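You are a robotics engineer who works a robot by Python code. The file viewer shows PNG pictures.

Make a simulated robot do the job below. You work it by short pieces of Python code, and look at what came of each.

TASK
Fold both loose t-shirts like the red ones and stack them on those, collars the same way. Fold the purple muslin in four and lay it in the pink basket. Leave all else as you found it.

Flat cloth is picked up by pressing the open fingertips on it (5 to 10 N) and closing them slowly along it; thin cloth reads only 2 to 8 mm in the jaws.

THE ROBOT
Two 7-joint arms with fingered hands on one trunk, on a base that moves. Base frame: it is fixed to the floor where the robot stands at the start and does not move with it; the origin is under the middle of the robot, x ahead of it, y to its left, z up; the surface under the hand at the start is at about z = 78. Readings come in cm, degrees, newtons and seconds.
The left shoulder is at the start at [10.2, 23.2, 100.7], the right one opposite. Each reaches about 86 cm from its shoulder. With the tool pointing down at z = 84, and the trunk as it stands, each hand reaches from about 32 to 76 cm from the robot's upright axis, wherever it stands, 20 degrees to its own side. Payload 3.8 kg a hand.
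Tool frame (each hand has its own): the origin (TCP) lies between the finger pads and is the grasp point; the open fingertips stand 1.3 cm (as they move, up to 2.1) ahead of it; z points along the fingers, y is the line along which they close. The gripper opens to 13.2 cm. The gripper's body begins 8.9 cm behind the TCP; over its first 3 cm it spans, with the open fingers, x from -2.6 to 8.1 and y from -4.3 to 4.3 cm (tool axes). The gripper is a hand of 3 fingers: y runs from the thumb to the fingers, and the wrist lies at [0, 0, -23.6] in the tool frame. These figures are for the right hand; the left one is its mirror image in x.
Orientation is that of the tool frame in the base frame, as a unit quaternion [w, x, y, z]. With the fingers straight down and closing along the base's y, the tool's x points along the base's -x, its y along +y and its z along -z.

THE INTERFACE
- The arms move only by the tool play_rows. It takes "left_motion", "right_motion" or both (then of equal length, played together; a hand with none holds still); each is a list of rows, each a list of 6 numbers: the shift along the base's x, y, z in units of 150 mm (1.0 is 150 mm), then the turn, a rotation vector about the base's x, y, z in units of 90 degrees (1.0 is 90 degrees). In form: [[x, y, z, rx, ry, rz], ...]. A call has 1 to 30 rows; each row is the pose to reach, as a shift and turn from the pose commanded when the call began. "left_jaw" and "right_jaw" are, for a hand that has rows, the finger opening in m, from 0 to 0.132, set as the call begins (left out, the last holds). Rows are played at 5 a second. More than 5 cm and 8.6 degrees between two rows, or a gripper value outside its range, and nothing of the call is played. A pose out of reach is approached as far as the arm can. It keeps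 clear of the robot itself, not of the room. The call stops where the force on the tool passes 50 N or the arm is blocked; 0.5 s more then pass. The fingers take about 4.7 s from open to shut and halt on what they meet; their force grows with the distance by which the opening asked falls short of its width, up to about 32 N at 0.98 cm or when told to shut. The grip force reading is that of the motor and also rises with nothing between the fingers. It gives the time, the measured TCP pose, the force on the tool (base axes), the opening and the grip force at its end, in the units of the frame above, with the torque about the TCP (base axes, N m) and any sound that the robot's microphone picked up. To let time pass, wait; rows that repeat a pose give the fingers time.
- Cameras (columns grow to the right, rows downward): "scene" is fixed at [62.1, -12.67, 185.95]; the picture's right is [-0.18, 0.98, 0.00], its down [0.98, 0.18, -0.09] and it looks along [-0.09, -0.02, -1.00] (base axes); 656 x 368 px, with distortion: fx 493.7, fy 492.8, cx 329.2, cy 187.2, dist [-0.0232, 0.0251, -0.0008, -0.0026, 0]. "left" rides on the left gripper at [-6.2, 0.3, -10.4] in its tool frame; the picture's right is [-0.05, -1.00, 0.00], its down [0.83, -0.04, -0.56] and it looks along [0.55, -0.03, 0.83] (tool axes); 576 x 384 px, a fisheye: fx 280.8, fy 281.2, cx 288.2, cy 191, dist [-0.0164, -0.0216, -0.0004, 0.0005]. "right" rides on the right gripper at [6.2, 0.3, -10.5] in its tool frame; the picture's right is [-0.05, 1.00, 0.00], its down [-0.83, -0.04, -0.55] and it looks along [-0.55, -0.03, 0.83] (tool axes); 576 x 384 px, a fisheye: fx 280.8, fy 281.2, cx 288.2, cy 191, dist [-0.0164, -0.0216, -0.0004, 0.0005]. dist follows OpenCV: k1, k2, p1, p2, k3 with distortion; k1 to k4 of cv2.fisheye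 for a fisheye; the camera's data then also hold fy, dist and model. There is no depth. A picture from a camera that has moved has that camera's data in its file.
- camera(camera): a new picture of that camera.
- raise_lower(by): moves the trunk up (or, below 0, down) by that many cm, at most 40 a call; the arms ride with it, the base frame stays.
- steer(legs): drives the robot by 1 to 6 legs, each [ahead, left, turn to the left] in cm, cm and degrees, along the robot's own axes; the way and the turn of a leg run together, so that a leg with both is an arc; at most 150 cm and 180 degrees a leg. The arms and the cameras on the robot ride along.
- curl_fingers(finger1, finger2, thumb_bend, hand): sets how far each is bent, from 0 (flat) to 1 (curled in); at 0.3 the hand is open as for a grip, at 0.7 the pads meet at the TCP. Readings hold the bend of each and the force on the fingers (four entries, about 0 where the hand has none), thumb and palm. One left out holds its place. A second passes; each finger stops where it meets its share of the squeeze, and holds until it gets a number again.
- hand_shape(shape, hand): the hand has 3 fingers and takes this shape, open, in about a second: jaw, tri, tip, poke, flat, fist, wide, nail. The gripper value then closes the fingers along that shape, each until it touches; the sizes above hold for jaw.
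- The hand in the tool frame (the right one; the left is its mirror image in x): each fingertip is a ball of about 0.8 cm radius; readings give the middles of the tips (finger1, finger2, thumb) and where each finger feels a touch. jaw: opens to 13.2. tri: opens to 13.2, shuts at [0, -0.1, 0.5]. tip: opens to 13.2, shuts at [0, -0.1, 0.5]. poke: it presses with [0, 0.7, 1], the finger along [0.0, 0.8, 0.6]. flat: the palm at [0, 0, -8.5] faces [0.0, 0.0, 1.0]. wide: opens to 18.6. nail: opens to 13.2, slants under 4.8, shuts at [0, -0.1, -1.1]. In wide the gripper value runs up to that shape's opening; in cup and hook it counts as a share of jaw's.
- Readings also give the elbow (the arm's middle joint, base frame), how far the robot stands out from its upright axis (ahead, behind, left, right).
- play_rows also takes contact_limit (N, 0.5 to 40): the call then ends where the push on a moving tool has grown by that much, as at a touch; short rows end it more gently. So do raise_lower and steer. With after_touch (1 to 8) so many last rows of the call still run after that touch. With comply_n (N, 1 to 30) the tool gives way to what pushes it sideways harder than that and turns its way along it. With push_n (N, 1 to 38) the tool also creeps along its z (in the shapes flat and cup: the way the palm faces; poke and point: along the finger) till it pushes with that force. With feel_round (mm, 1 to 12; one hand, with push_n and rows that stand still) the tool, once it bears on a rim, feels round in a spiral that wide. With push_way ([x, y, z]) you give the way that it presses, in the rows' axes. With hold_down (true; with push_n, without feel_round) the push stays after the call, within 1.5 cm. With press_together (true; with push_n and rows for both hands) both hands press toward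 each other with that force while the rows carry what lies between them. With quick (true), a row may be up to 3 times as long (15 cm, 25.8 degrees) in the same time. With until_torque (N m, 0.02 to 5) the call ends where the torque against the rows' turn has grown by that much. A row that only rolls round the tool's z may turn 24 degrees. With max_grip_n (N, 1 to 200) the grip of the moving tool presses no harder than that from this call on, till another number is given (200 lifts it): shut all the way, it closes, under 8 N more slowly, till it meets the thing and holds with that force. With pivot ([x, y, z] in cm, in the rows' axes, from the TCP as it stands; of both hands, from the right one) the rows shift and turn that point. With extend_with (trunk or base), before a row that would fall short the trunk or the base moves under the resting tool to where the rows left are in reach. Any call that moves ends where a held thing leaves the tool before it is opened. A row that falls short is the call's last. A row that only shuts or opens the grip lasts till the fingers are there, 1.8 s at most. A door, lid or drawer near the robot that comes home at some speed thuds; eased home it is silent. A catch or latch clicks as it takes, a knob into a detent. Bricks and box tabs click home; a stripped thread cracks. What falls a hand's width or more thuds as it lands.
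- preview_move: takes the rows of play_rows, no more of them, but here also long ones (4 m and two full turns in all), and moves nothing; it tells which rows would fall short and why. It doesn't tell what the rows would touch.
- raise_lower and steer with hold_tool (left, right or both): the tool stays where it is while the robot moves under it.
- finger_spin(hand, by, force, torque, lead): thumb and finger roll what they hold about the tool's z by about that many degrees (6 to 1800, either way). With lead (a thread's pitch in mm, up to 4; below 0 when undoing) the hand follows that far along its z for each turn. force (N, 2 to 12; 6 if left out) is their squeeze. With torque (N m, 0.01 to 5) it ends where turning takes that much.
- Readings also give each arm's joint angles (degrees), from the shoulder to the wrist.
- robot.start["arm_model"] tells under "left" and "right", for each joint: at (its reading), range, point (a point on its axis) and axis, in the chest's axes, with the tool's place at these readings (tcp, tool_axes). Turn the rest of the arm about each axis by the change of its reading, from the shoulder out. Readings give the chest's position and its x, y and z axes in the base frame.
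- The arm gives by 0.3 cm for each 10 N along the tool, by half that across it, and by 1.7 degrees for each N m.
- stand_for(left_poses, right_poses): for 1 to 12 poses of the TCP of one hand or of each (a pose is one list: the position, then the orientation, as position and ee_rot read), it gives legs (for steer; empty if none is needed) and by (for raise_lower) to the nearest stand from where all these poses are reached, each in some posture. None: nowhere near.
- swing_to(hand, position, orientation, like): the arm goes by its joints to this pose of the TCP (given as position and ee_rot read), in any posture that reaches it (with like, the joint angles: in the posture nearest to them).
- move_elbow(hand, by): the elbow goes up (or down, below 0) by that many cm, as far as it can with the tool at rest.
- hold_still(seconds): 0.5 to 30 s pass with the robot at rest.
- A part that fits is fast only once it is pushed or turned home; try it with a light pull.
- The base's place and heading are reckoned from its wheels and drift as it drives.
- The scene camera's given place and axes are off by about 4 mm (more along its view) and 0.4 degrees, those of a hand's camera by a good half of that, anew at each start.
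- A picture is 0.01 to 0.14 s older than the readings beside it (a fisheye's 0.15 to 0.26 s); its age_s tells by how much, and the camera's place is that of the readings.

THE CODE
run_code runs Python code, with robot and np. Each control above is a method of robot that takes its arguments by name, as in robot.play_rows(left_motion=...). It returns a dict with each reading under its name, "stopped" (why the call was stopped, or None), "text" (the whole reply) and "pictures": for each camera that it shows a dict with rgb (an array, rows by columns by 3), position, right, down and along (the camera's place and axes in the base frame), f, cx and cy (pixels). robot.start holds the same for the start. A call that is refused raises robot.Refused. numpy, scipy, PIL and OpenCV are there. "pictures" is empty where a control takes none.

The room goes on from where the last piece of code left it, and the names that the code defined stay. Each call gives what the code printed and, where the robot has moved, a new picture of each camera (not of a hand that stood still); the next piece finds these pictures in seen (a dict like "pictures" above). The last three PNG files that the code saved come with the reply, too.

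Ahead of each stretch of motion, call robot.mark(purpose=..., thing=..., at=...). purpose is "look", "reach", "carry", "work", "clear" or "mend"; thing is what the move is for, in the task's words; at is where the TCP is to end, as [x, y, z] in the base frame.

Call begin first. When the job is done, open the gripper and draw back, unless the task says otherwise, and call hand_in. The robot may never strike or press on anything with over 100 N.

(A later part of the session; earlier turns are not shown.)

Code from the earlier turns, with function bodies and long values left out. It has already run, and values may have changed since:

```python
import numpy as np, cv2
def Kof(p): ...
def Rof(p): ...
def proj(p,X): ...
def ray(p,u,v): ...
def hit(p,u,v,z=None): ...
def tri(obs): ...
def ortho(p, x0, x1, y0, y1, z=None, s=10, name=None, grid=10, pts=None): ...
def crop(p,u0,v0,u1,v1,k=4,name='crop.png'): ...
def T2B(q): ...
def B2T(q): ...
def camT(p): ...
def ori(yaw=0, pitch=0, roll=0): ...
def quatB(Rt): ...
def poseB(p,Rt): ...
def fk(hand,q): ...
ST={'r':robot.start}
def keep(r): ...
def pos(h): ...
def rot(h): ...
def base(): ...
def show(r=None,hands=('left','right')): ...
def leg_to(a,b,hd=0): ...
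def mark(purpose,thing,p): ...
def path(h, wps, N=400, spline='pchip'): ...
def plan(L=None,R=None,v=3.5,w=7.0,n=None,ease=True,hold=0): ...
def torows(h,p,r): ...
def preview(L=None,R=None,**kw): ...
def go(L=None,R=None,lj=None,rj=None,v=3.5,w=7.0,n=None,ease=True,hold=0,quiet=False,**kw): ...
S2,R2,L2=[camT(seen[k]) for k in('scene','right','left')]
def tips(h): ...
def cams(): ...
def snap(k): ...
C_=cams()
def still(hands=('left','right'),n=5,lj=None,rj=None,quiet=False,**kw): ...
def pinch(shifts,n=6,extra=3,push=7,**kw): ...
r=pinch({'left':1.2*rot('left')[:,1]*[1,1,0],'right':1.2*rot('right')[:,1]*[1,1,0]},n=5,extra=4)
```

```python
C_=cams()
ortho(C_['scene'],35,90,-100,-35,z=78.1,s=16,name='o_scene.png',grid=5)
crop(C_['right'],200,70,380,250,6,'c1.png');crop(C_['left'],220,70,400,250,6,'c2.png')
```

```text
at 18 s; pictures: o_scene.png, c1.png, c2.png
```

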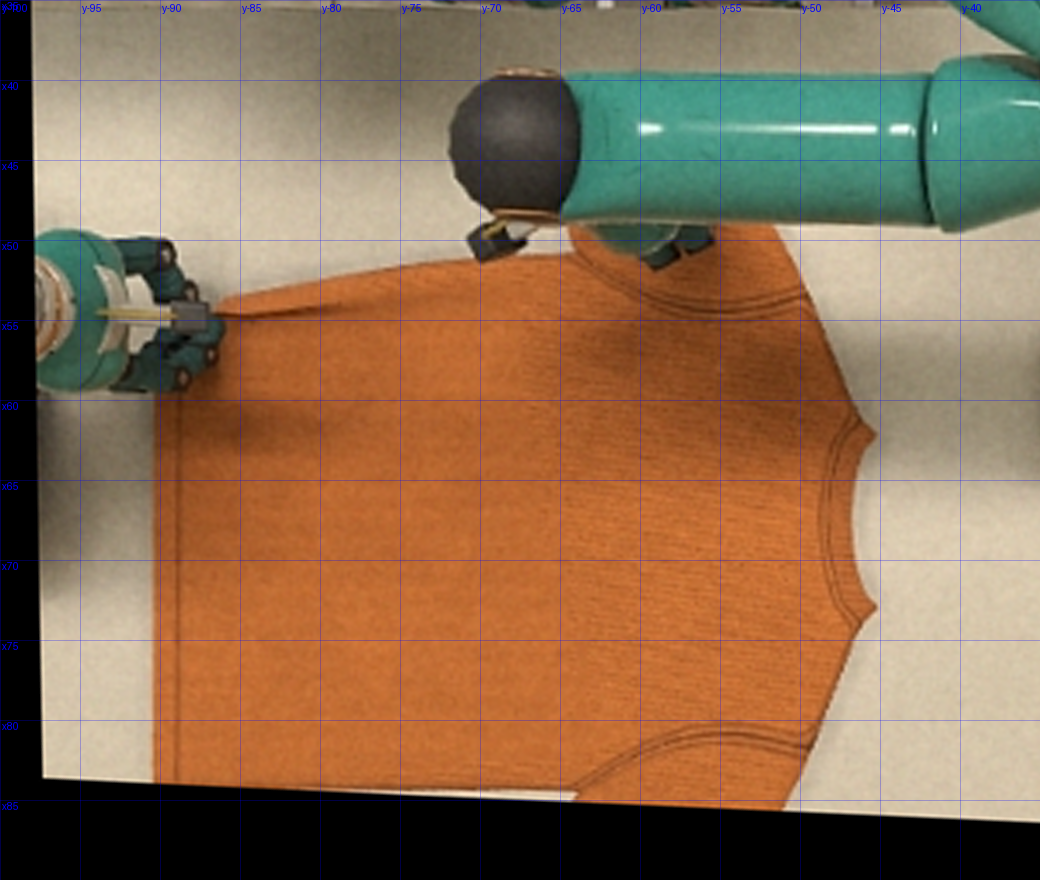

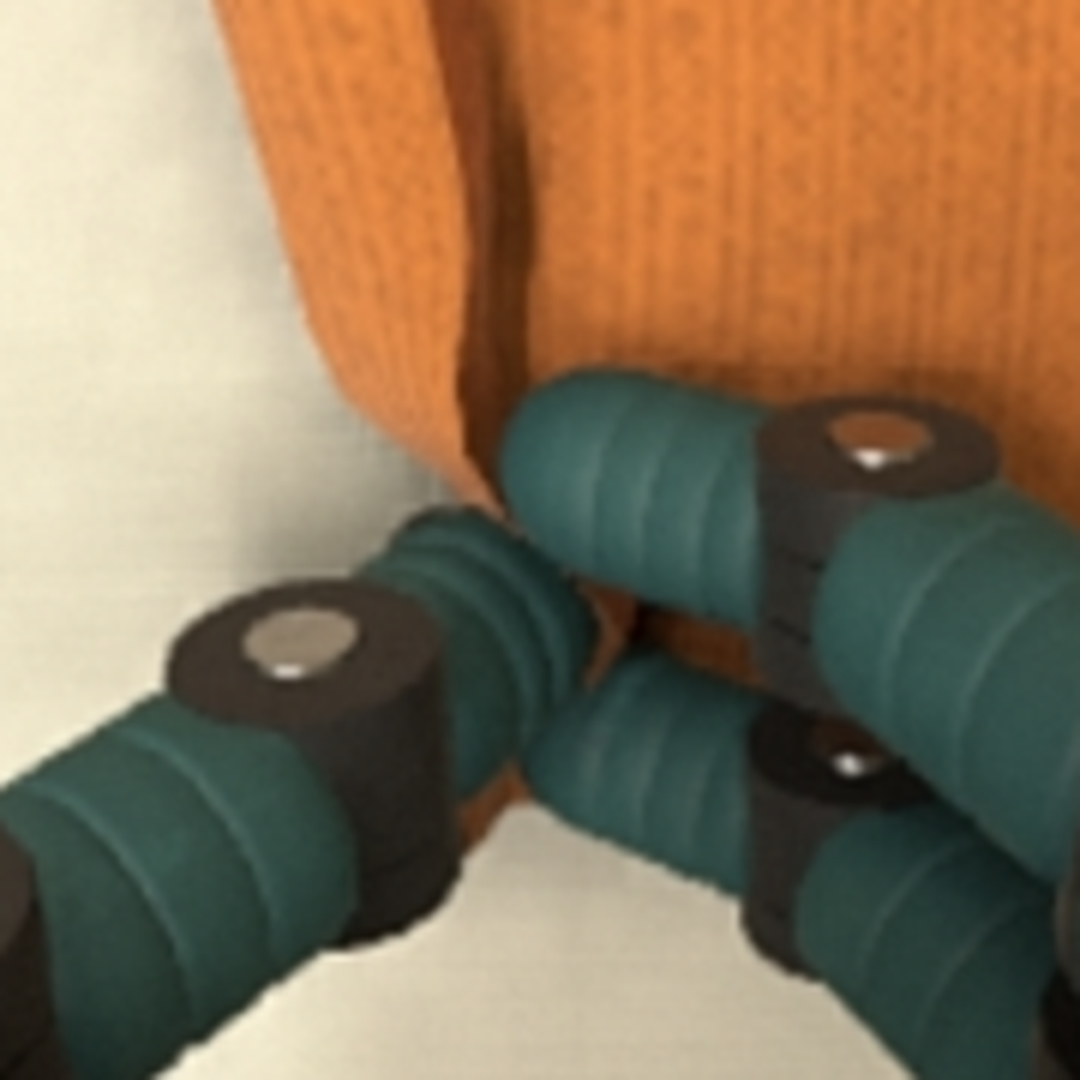

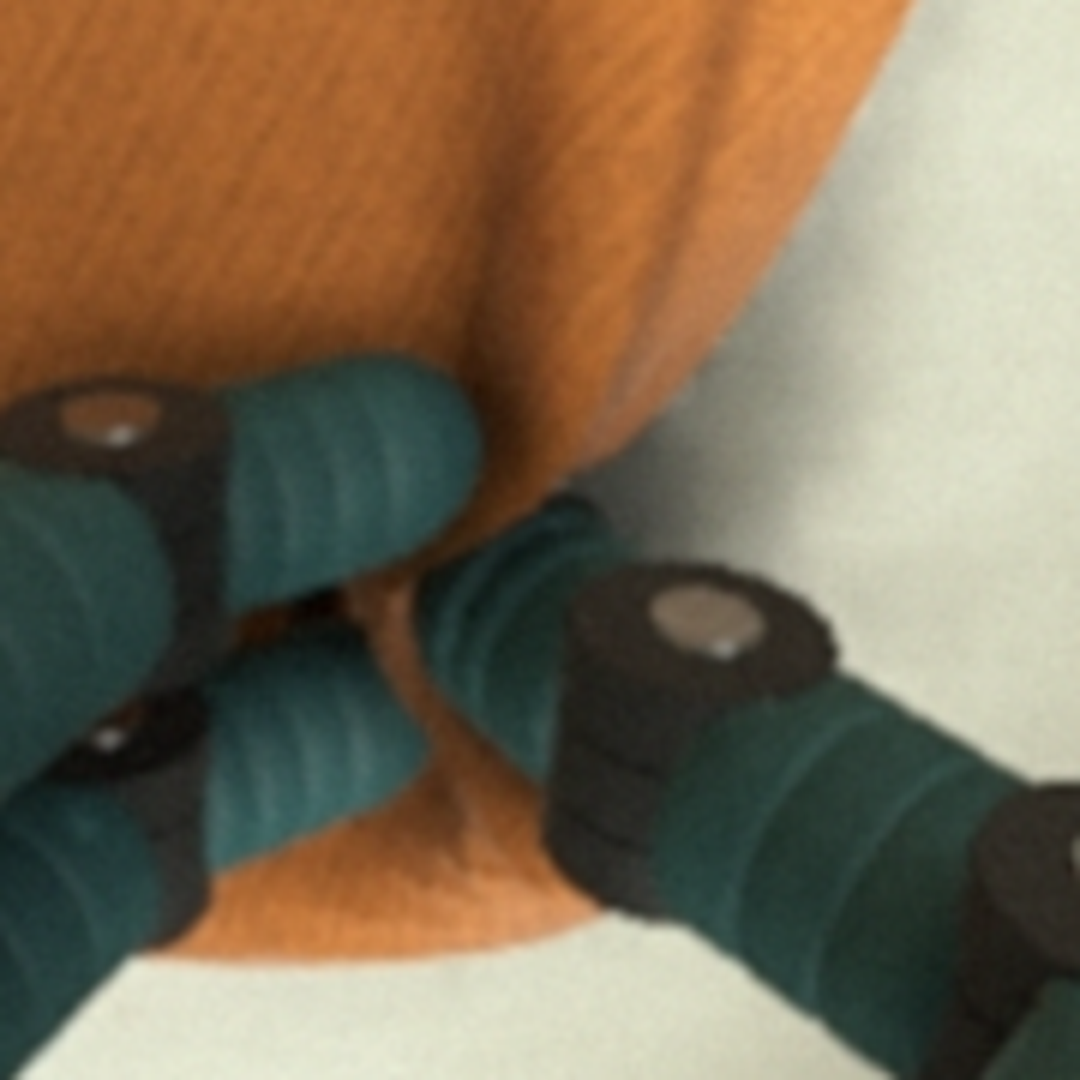

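```python
def arc(p0,p1,h,yaw0,yaw1,angs,pit0=0,pit1=0):
    p0=np.array(p0,float);p1=np.array(p1,float); out=[]
    for t in np.radians(angs):
        s=(1-np.cos(t))/2
        p=p0+(p1-p0)*s+np.array([0,0,h*np.sin(t)])
        out.append((p,ori(yaw0+(yaw1-yaw0)*t/np.pi,pit0+(pit1-pit0)*t/np.pi)))
    return out
pl,pr=pos('left'),pos('right')
EL=[69.7,-58.0,80.3]; ER=[62.2,-87.5,80.3]
mark('work','orange t-shirt',EL)
an=[20,40,60,80,100,120]
r=go(L=arc(pl,EL,9.3,-63,-117,an),R=arc(pr,ER,3.8,-90,-90,an),v=2.0)
```

```text
t 22.3 stopped: None base [ 15.7 -73.2  -0.6] chest [ 33.4 -67.7 113.7]
  left [ 63.93 -57.88  87.95] z-axis [-0. -0. -1.] y-axis [ 0.99 -0.15 -0.  ] F [-0.1  0.   0.4] open 0.0 grip 32.3 q [90.6, 58.9, -68.1, 104.7, -93.0, 88.1, -122.9] elb [ 49. -32. 113.]
  right [ 60.17 -87.52  83.17] z-axis [-0.01 -0.   -1.  ] y-axis [ 1.    0.   -0.01] F [-0.2  0.  -0.3] open 0.0 grip 32.0 q [88.6, 56.3, -73.8, 110.0, 82.2, -83.1, 72.7] elb [  49. -115.  111.]
at 22 s; pictures: scene, right, left
```

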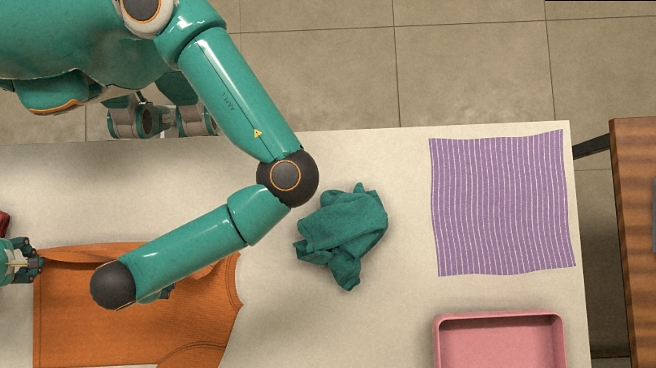

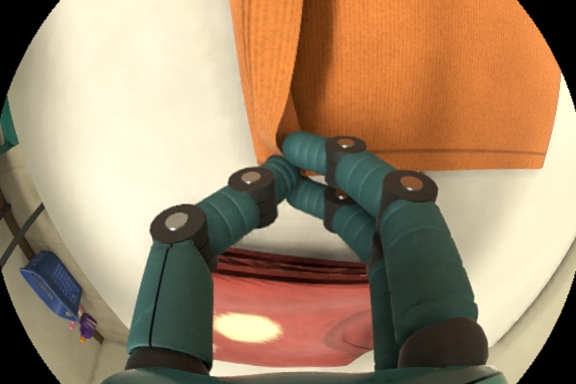

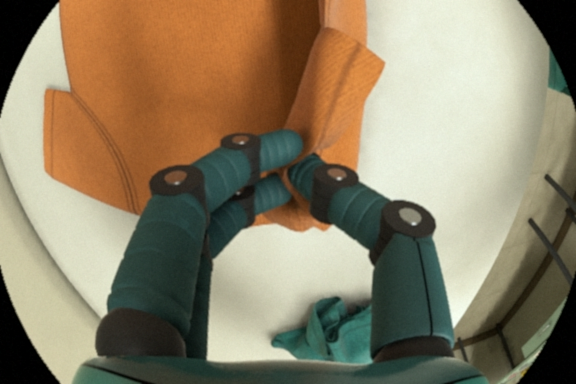

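```python
C_=cams()
ortho(C_['scene'],45,90,-100,-35,z=78.1,s=18,name='o_scene.png',grid=5)
crop(C_['right'],180,0,380,220,5,'c1.png');crop(C_['left'],220,0,420,250,5,'c2.png')
```

```text
at 22 s; pictures: o_scene.png, c1.png, c2.png
```

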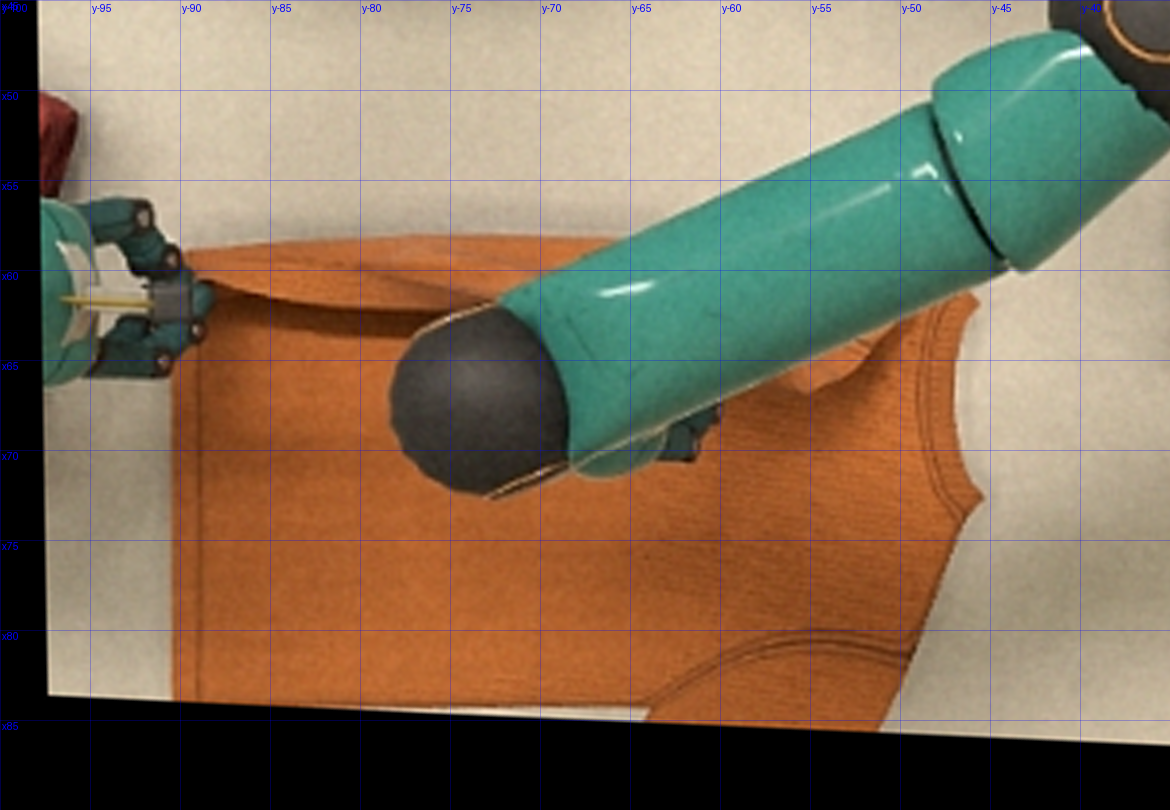

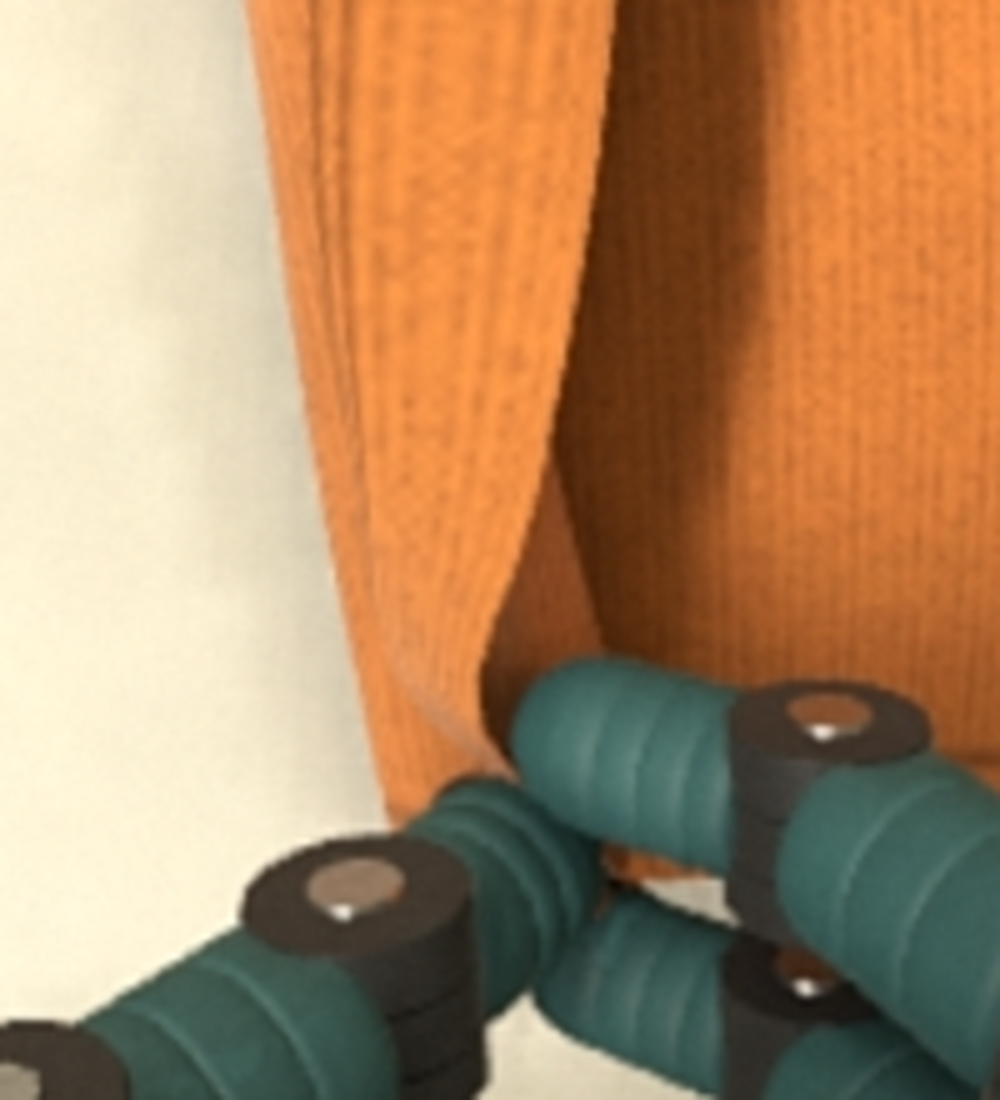

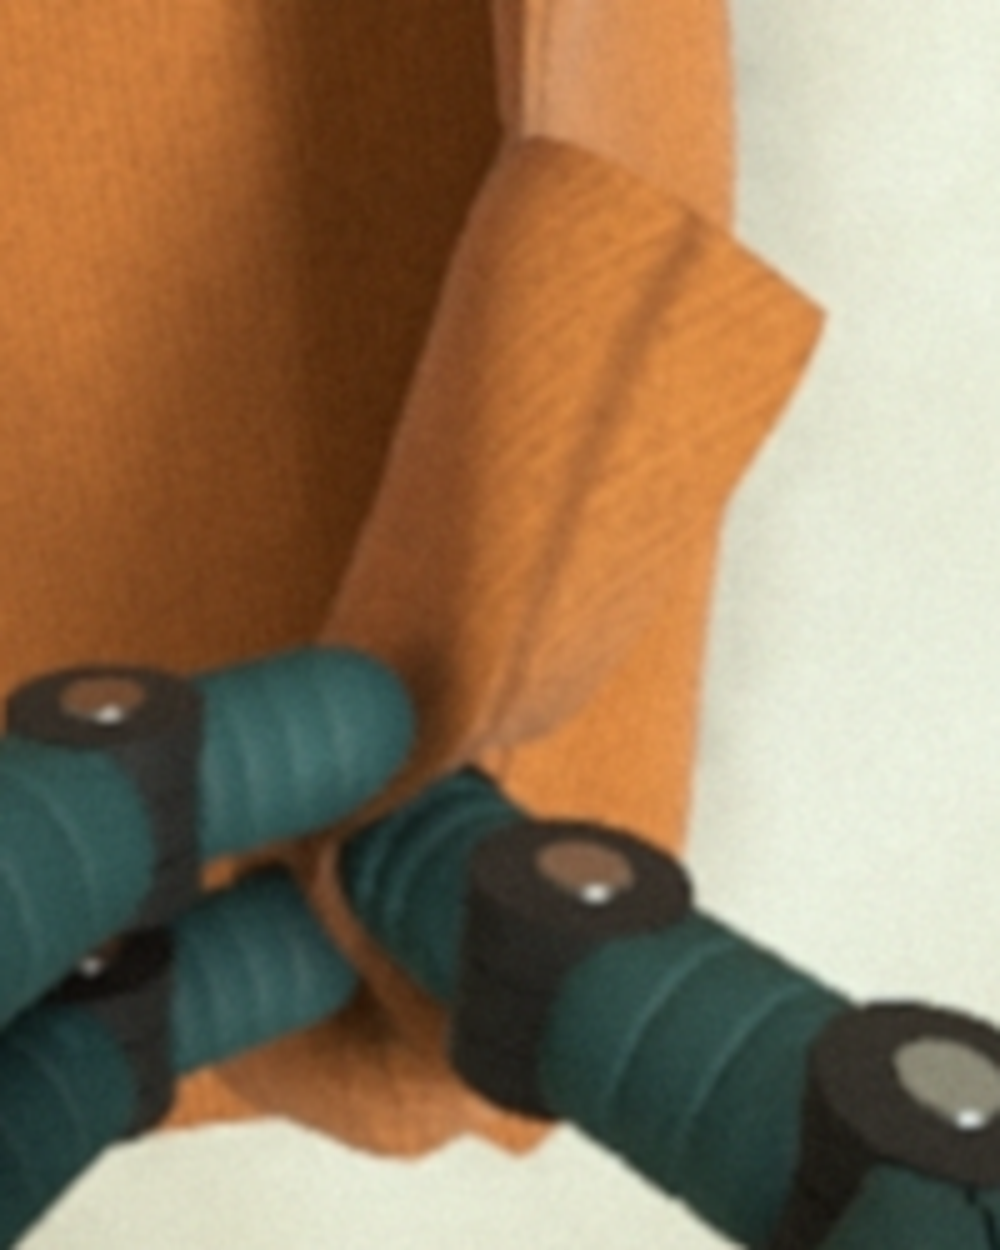

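```python
r=go(L=[([67.5,-58,84.5],ori(-108,-8)),([69.7,-58,80.6],ori(-115,-15))],R=[([61.7,-87.5,82.0],ori(-90,-8)),([62.5,-87.5,80.4],ori(-90,-15))],v=2.0)
C_=cams()
ortho(C_['scene'],45,90,-100,-35,z=78.1,s=18,name='o_scene.png',grid=5)
ortho(C_['left'],50,90,-75,-35,z=78.5,s=22,name='o_left.png',grid=5)
```

```text
t 24.2 stopped: None base [ 15.7 -73.2  -0.6] chest [ 33.4 -67.7 113.7]
  left [ 69.65 -57.97  80.59] z-axis [-0.26 -0.   -0.97] y-axis [ 0.87 -0.43 -0.23] F [ 0.1 -0.4 -0.1] open 0.0 grip 31.3 q [89.6, 41.8, -71.6, 65.9, -87.2, 92.3, -162.4] elb [ 52. -40. 108.]
  right [ 62.47 -87.48  80.38] z-axis [-0.26  0.   -0.97] y-axis [ 0.97  0.   -0.26] F [-0.3  0.3  0.6] open 0.0 grip 32.0 q [87.8, 47.7, -73.8, 87.2, 93.7, -88.4, 56.7] elb [  51. -111.  108.]
at 24 s; pictures: scene, right, left, o_scene.png, o_left.png
```

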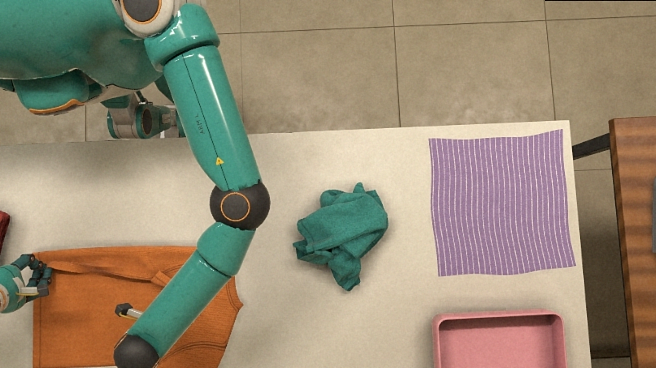

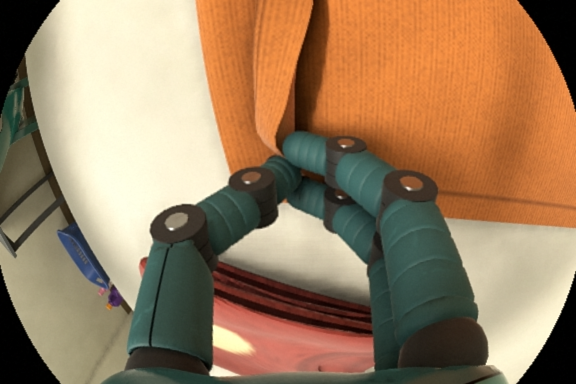

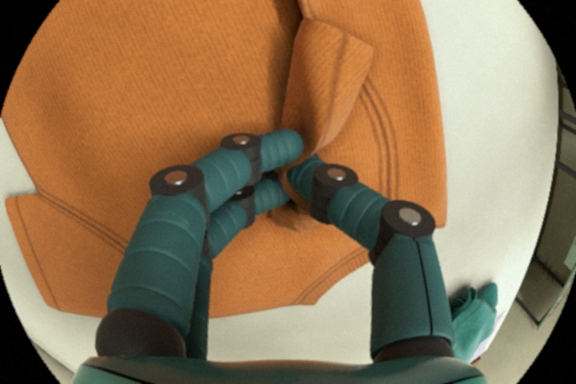

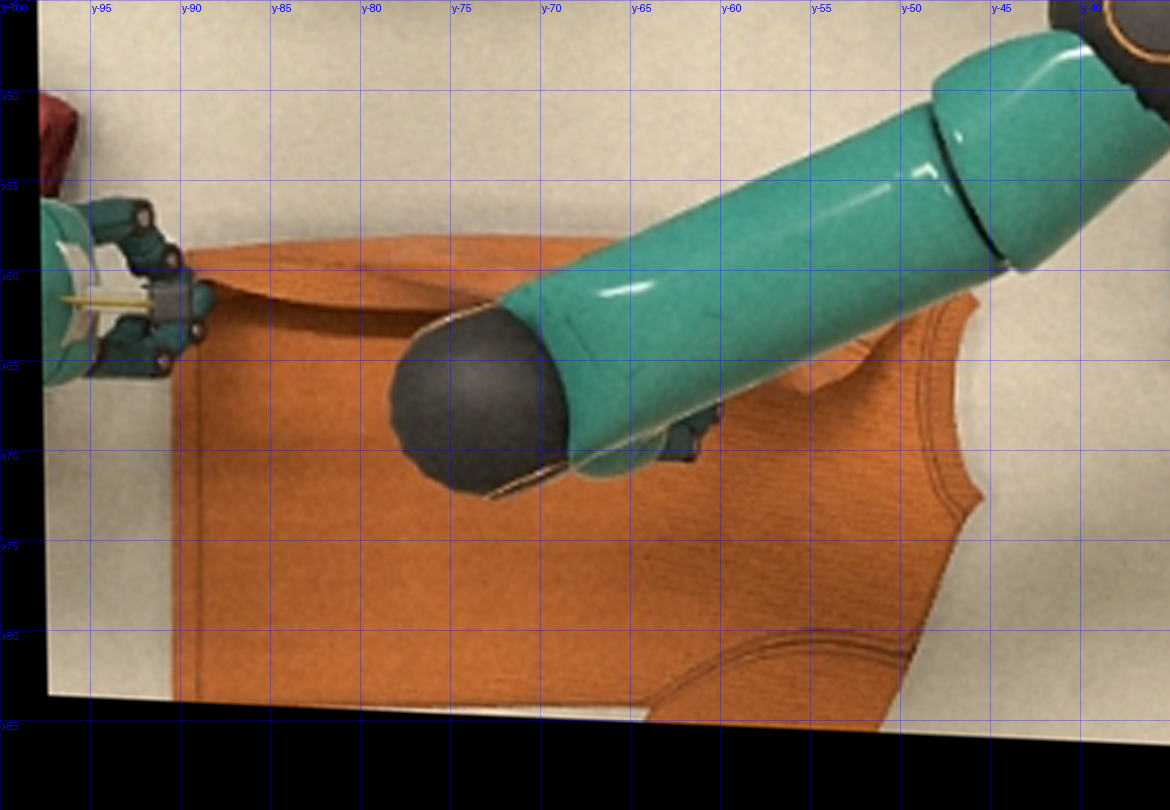

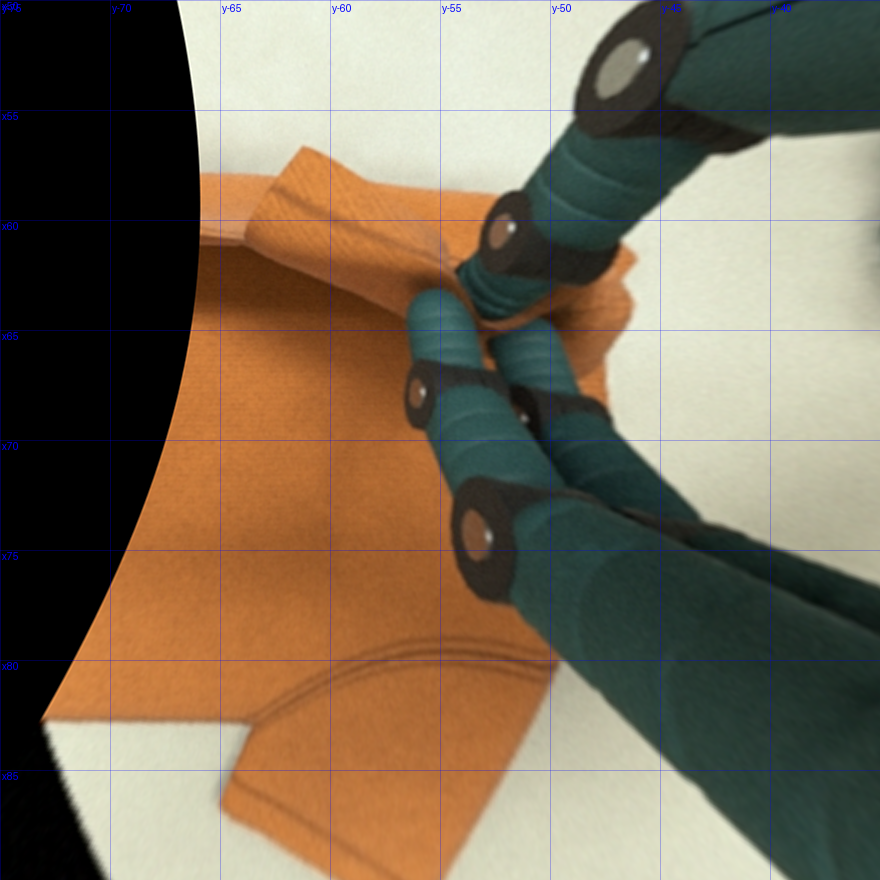

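```python
C_=cams()
ortho(C_['scene'],45,90,-100,-35,z=78.1,s=18,name='o_scene.png',grid=5)
ortho(C_['left'],50,100,-75,-35,z=78.3,s=20,name='o_left.png',grid=5)
crop(C_['right'],180,0,380,220,5,'c1.png')
```

```text
at 24 s; pictures: o_scene.png, o_left.png, c1.png
```

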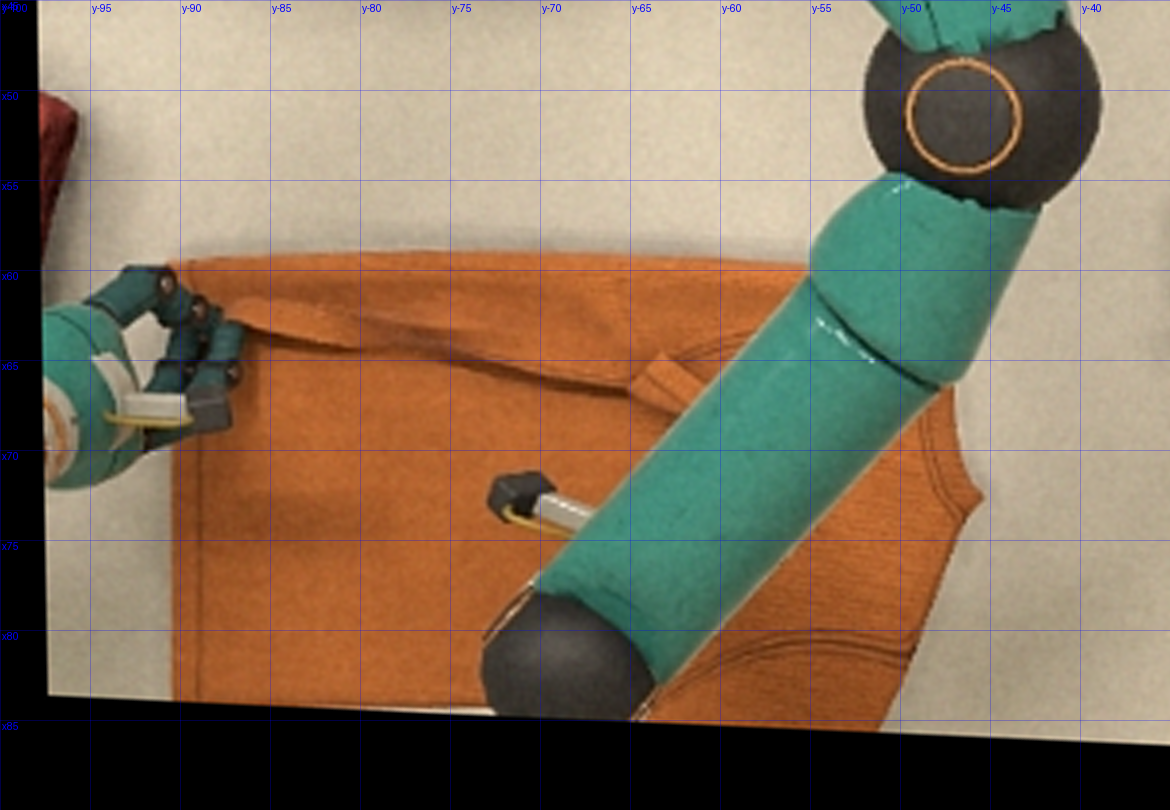

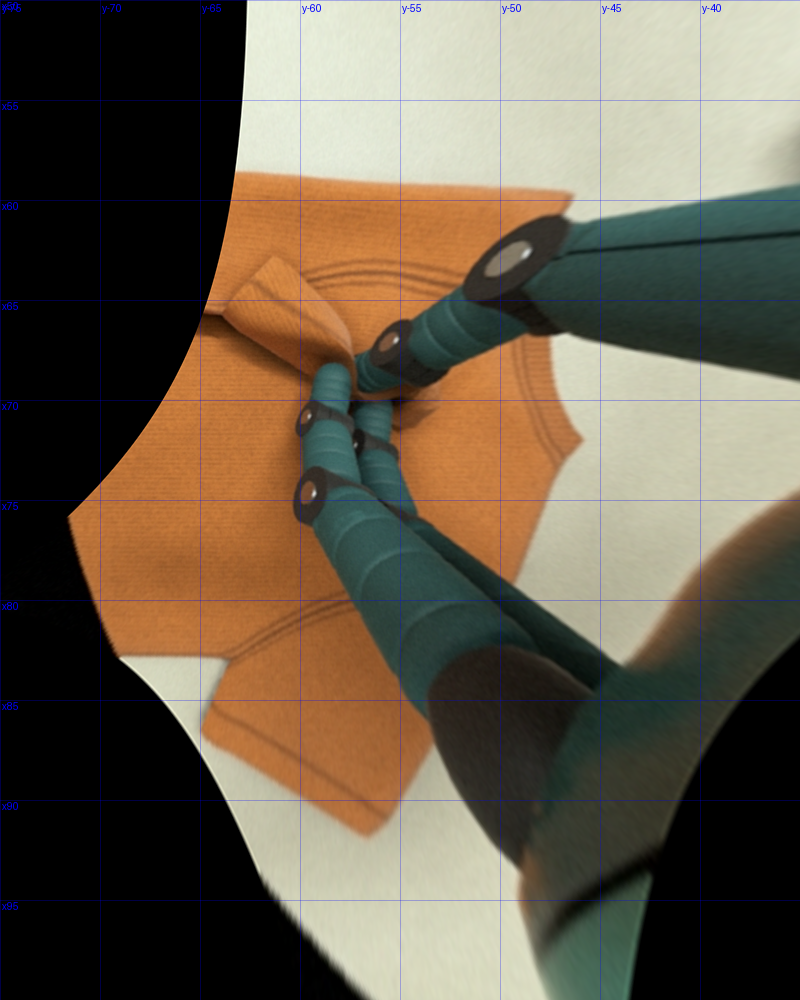

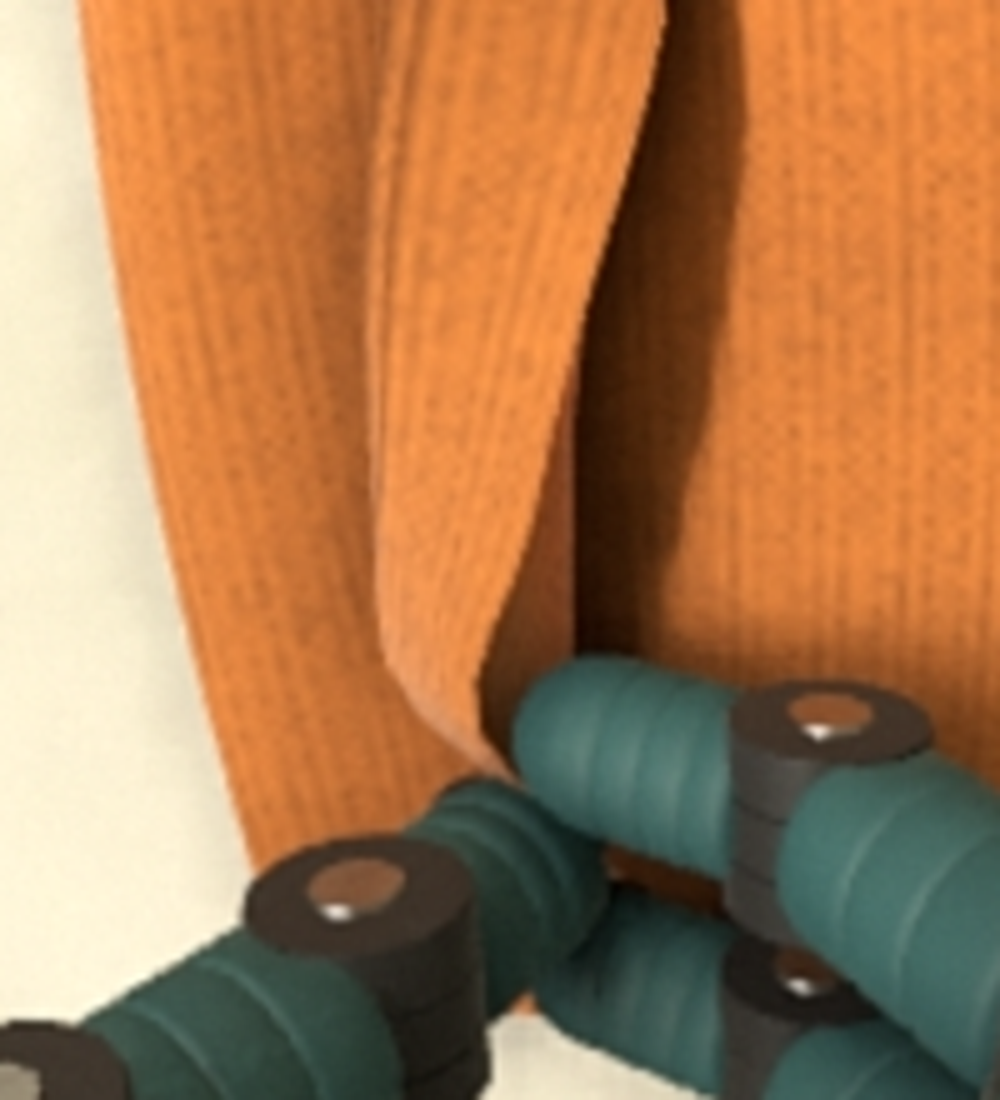

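```python
r=go(L=[([68.0,-58,80.4],None)],R=[([61.3,-87.5,80.3],None)],n=2,quiet=True)
mark('clear','orange t-shirt',[73,-59.5,81.5])
r=go(L=[([68.6,-58.3,80.4],None)],R=[([61.9,-87.5,80.3],None)],lj=3.2,rj=3.2,n=4,ease=False,quiet=True)
r=go(L=[([71.5,-59.3,80.7],ori(-112,-8)),([74.5,-60,82],ori(-105,0))],R=[([64.5,-87.5,80.6],ori(-90,-8)),([67.5,-87.5,82],ori(-90,0))],v=1.5)
```

```text
t 28.3 stopped: None base [ 15.7 -73.2  -0.6] chest [ 33.4 -67.8 113.8]
  left [ 74.49 -60.05  82.07] z-axis [ 0.  0. -1.] y-axis [ 0.97 -0.26  0.  ] F [0.2 0.1 0.1] open 3.11 grip 0.1 q [91.6, 42.3, -71.9, 70.7, -96.4, 83.3, -146.8] elb [ 53. -40. 109.]
  right [ 67.44 -87.46  82.02] z-axis [-0.  0. -1.] y-axis [ 1. -0. -0.] F [-0.1 -0.2 -0.3] open 3.15 grip 0.1 q [90.1, 50.1, -74.3, 91.5, 83.3, -81.7, 60.7] elb [  50. -112.  110.]
at 28 s; pictures: scene, right, left
```

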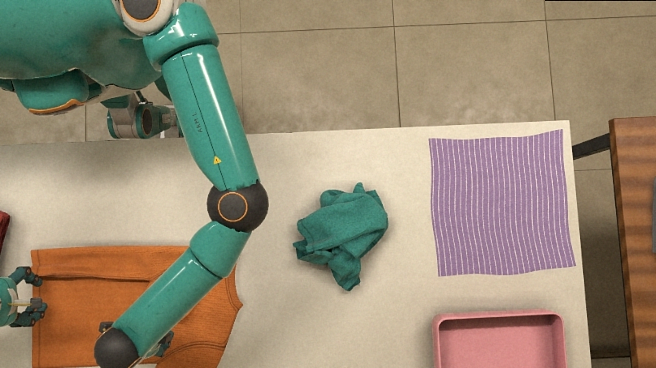

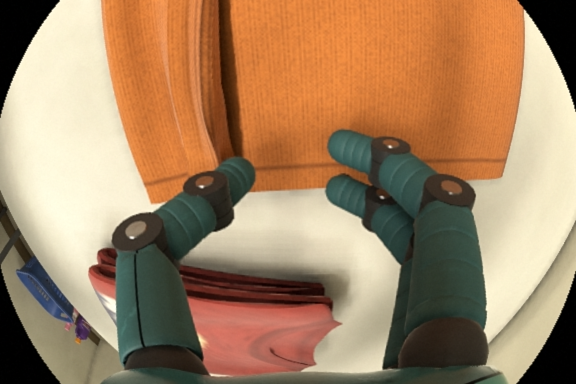

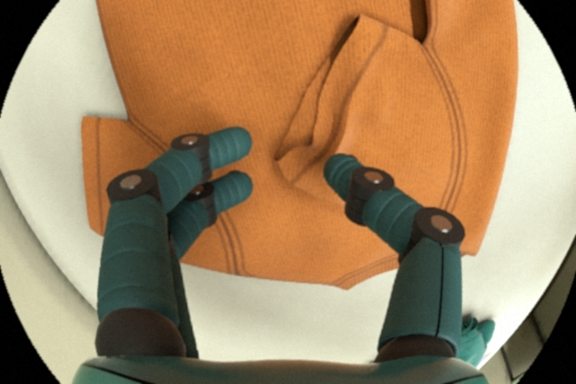

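```python
C_=cams()
ortho(C_['scene'],45,90,-100,-35,z=78.1,s=18,name='o_scene.png',grid=5)
ortho(C_['left'],50,100,-75,-35,z=78.1,s=20,name='o_left.png',grid=5)
ortho(C_['right'],50,95,-105,-70,z=78.1,s=20,name='o_right.png',grid=5)
preview(L=[([82,-58,85],ori(-110)),([86,-58,83],ori(-115)),([88.5,-58,79.3],ori(-117))],R=[([75,-87.5,84],ori(-90)),([81,-87.5,82],ori(-90)),([82.5,-87.5,79.3],ori(-90))])
print(ST['r']['stands out'])
```

```text
8 rows; left hand would fall short: row 4, 5, 6, 7, 8 (row 4: joint 7 at its end (1 is at the shoulder); short by 0.8 cm and 1.0 degrees; the last pose is in reach with the trunk moved by -20.0 cm; with extend_with the robot looks for a place from which the rows are in reach)
left fingertips at the last pose, as now bent (base frame): [[101.2, -38.6, 78.8], [101.8, -36.3, 78.8], [96.6, -36.2, 78.9]]
right fingertips at the last pose, as now bent (base frame): [[102.0, -65.3, 78.7], [102.5, -67.6, 78.8], [97.5, -67.6, 78.9]]
[65.0, 28.0, 40.0, 45.0]
at 28 s; pictures: scene, o_scene.png, o_left.png, o_right.png
```

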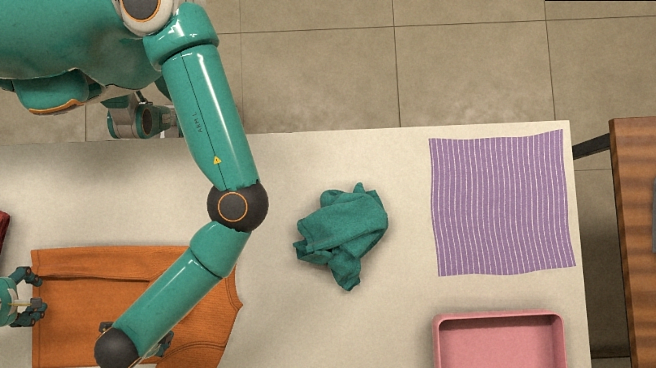

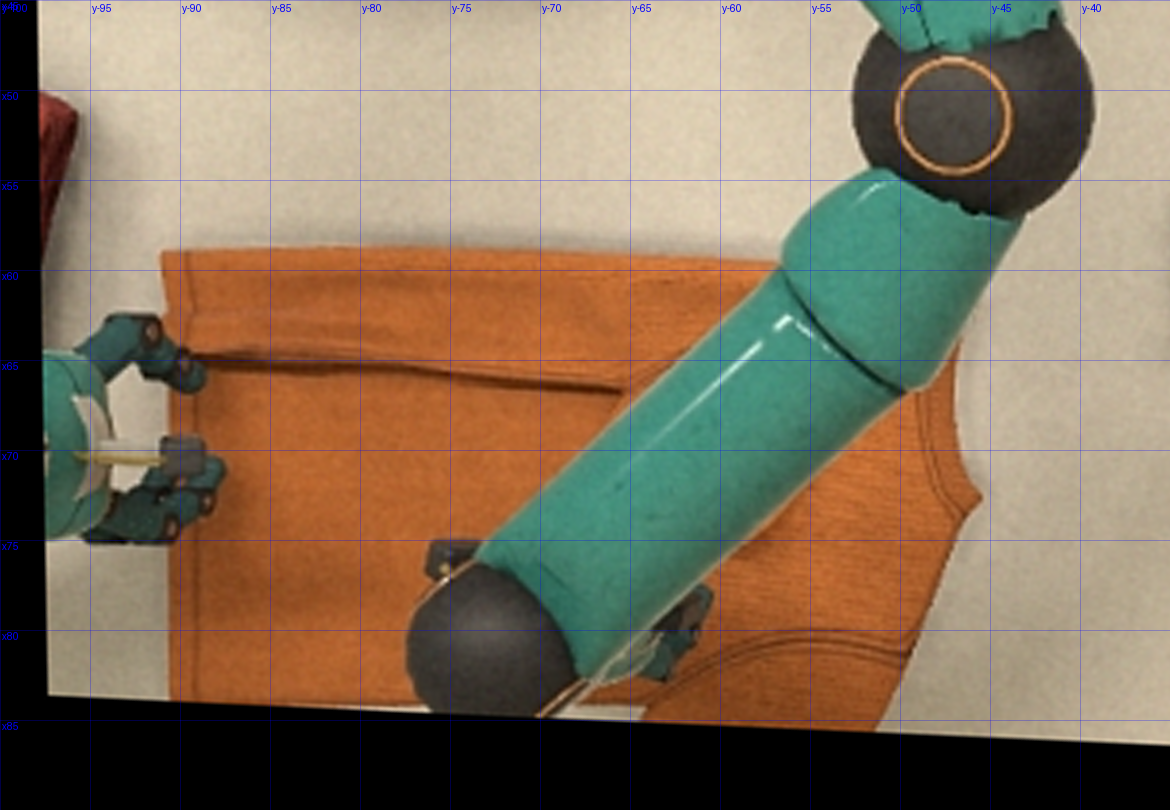

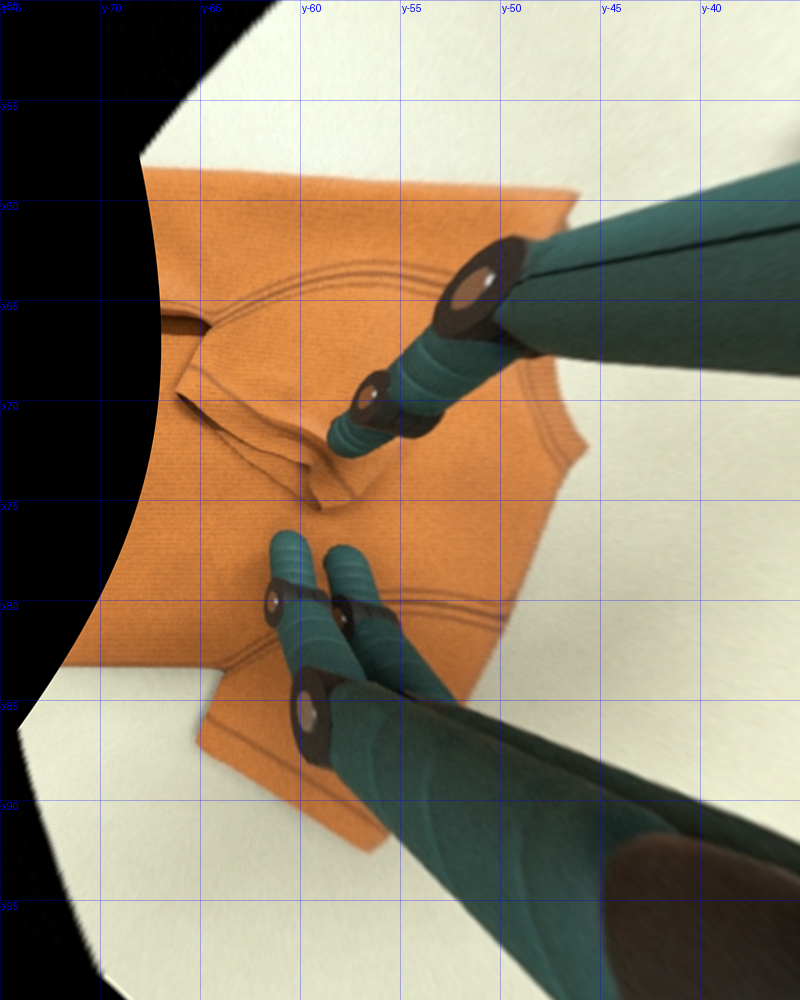

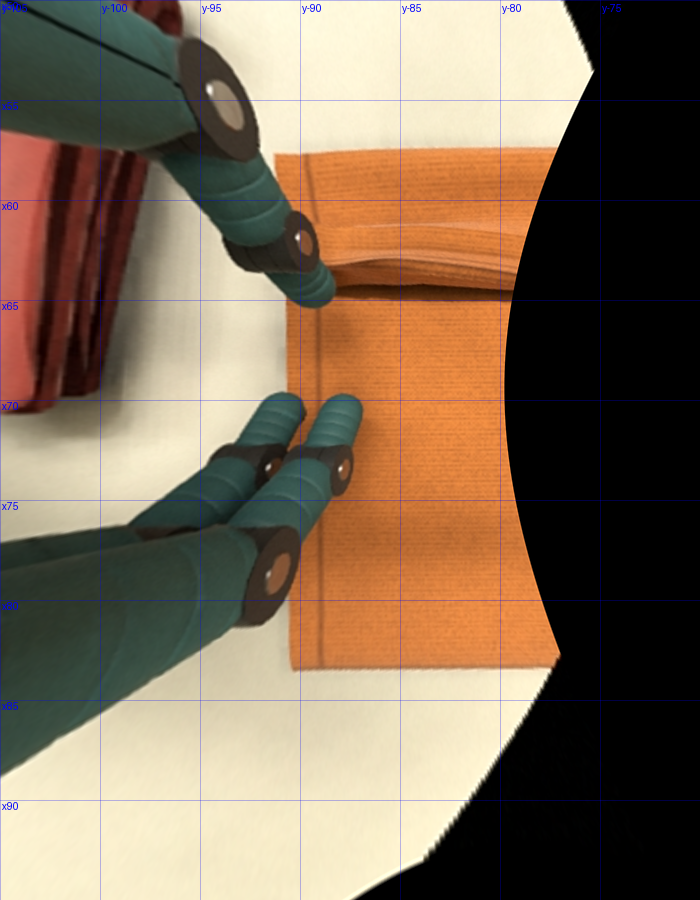

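```python
crop(S2,0,0,260,160,5,'c1.png'); crop(L2,230,160,450,370,5,'c2.png')
print(L2['position'],S2['position'])
for v in (190,200,215,230,245,260,290,320):
    r_=ray(L2,366,v); 
    print(v,[(L2['position']+r_*(bb-L2['position'][1])/r_[1]).round(0) for bb in(-79,-82)])
```

```text
[ 63.32449609 -57.6716533  119.83      ] [ 57.73607463 -26.14353814 185.95      ]
190 [array([ 26., -79.,  63.]), array([ 21., -82.,  54.])]
200 [array([ 24., -79.,  64.]), array([ 19., -82.,  56.])]
215 [array([ 22., -79.,  67.]), array([ 16., -82.,  59.])]
230 [array([ 19., -79.,  69.]), array([ 13., -82.,  62.])]
245 [array([ 17., -79.,  72.]), array([ 10., -82.,  66.])]
260 [array([ 14., -79.,  75.]), array([  7., -82.,  69.])]
290 [array([ 10., -79.,  81.]), array([  2., -82.,  75.])]
320 [array([  6., -79.,  87.]), array([ -3., -82.,  83.])]
at 28 s; pictures: c1.png, c2.png
```

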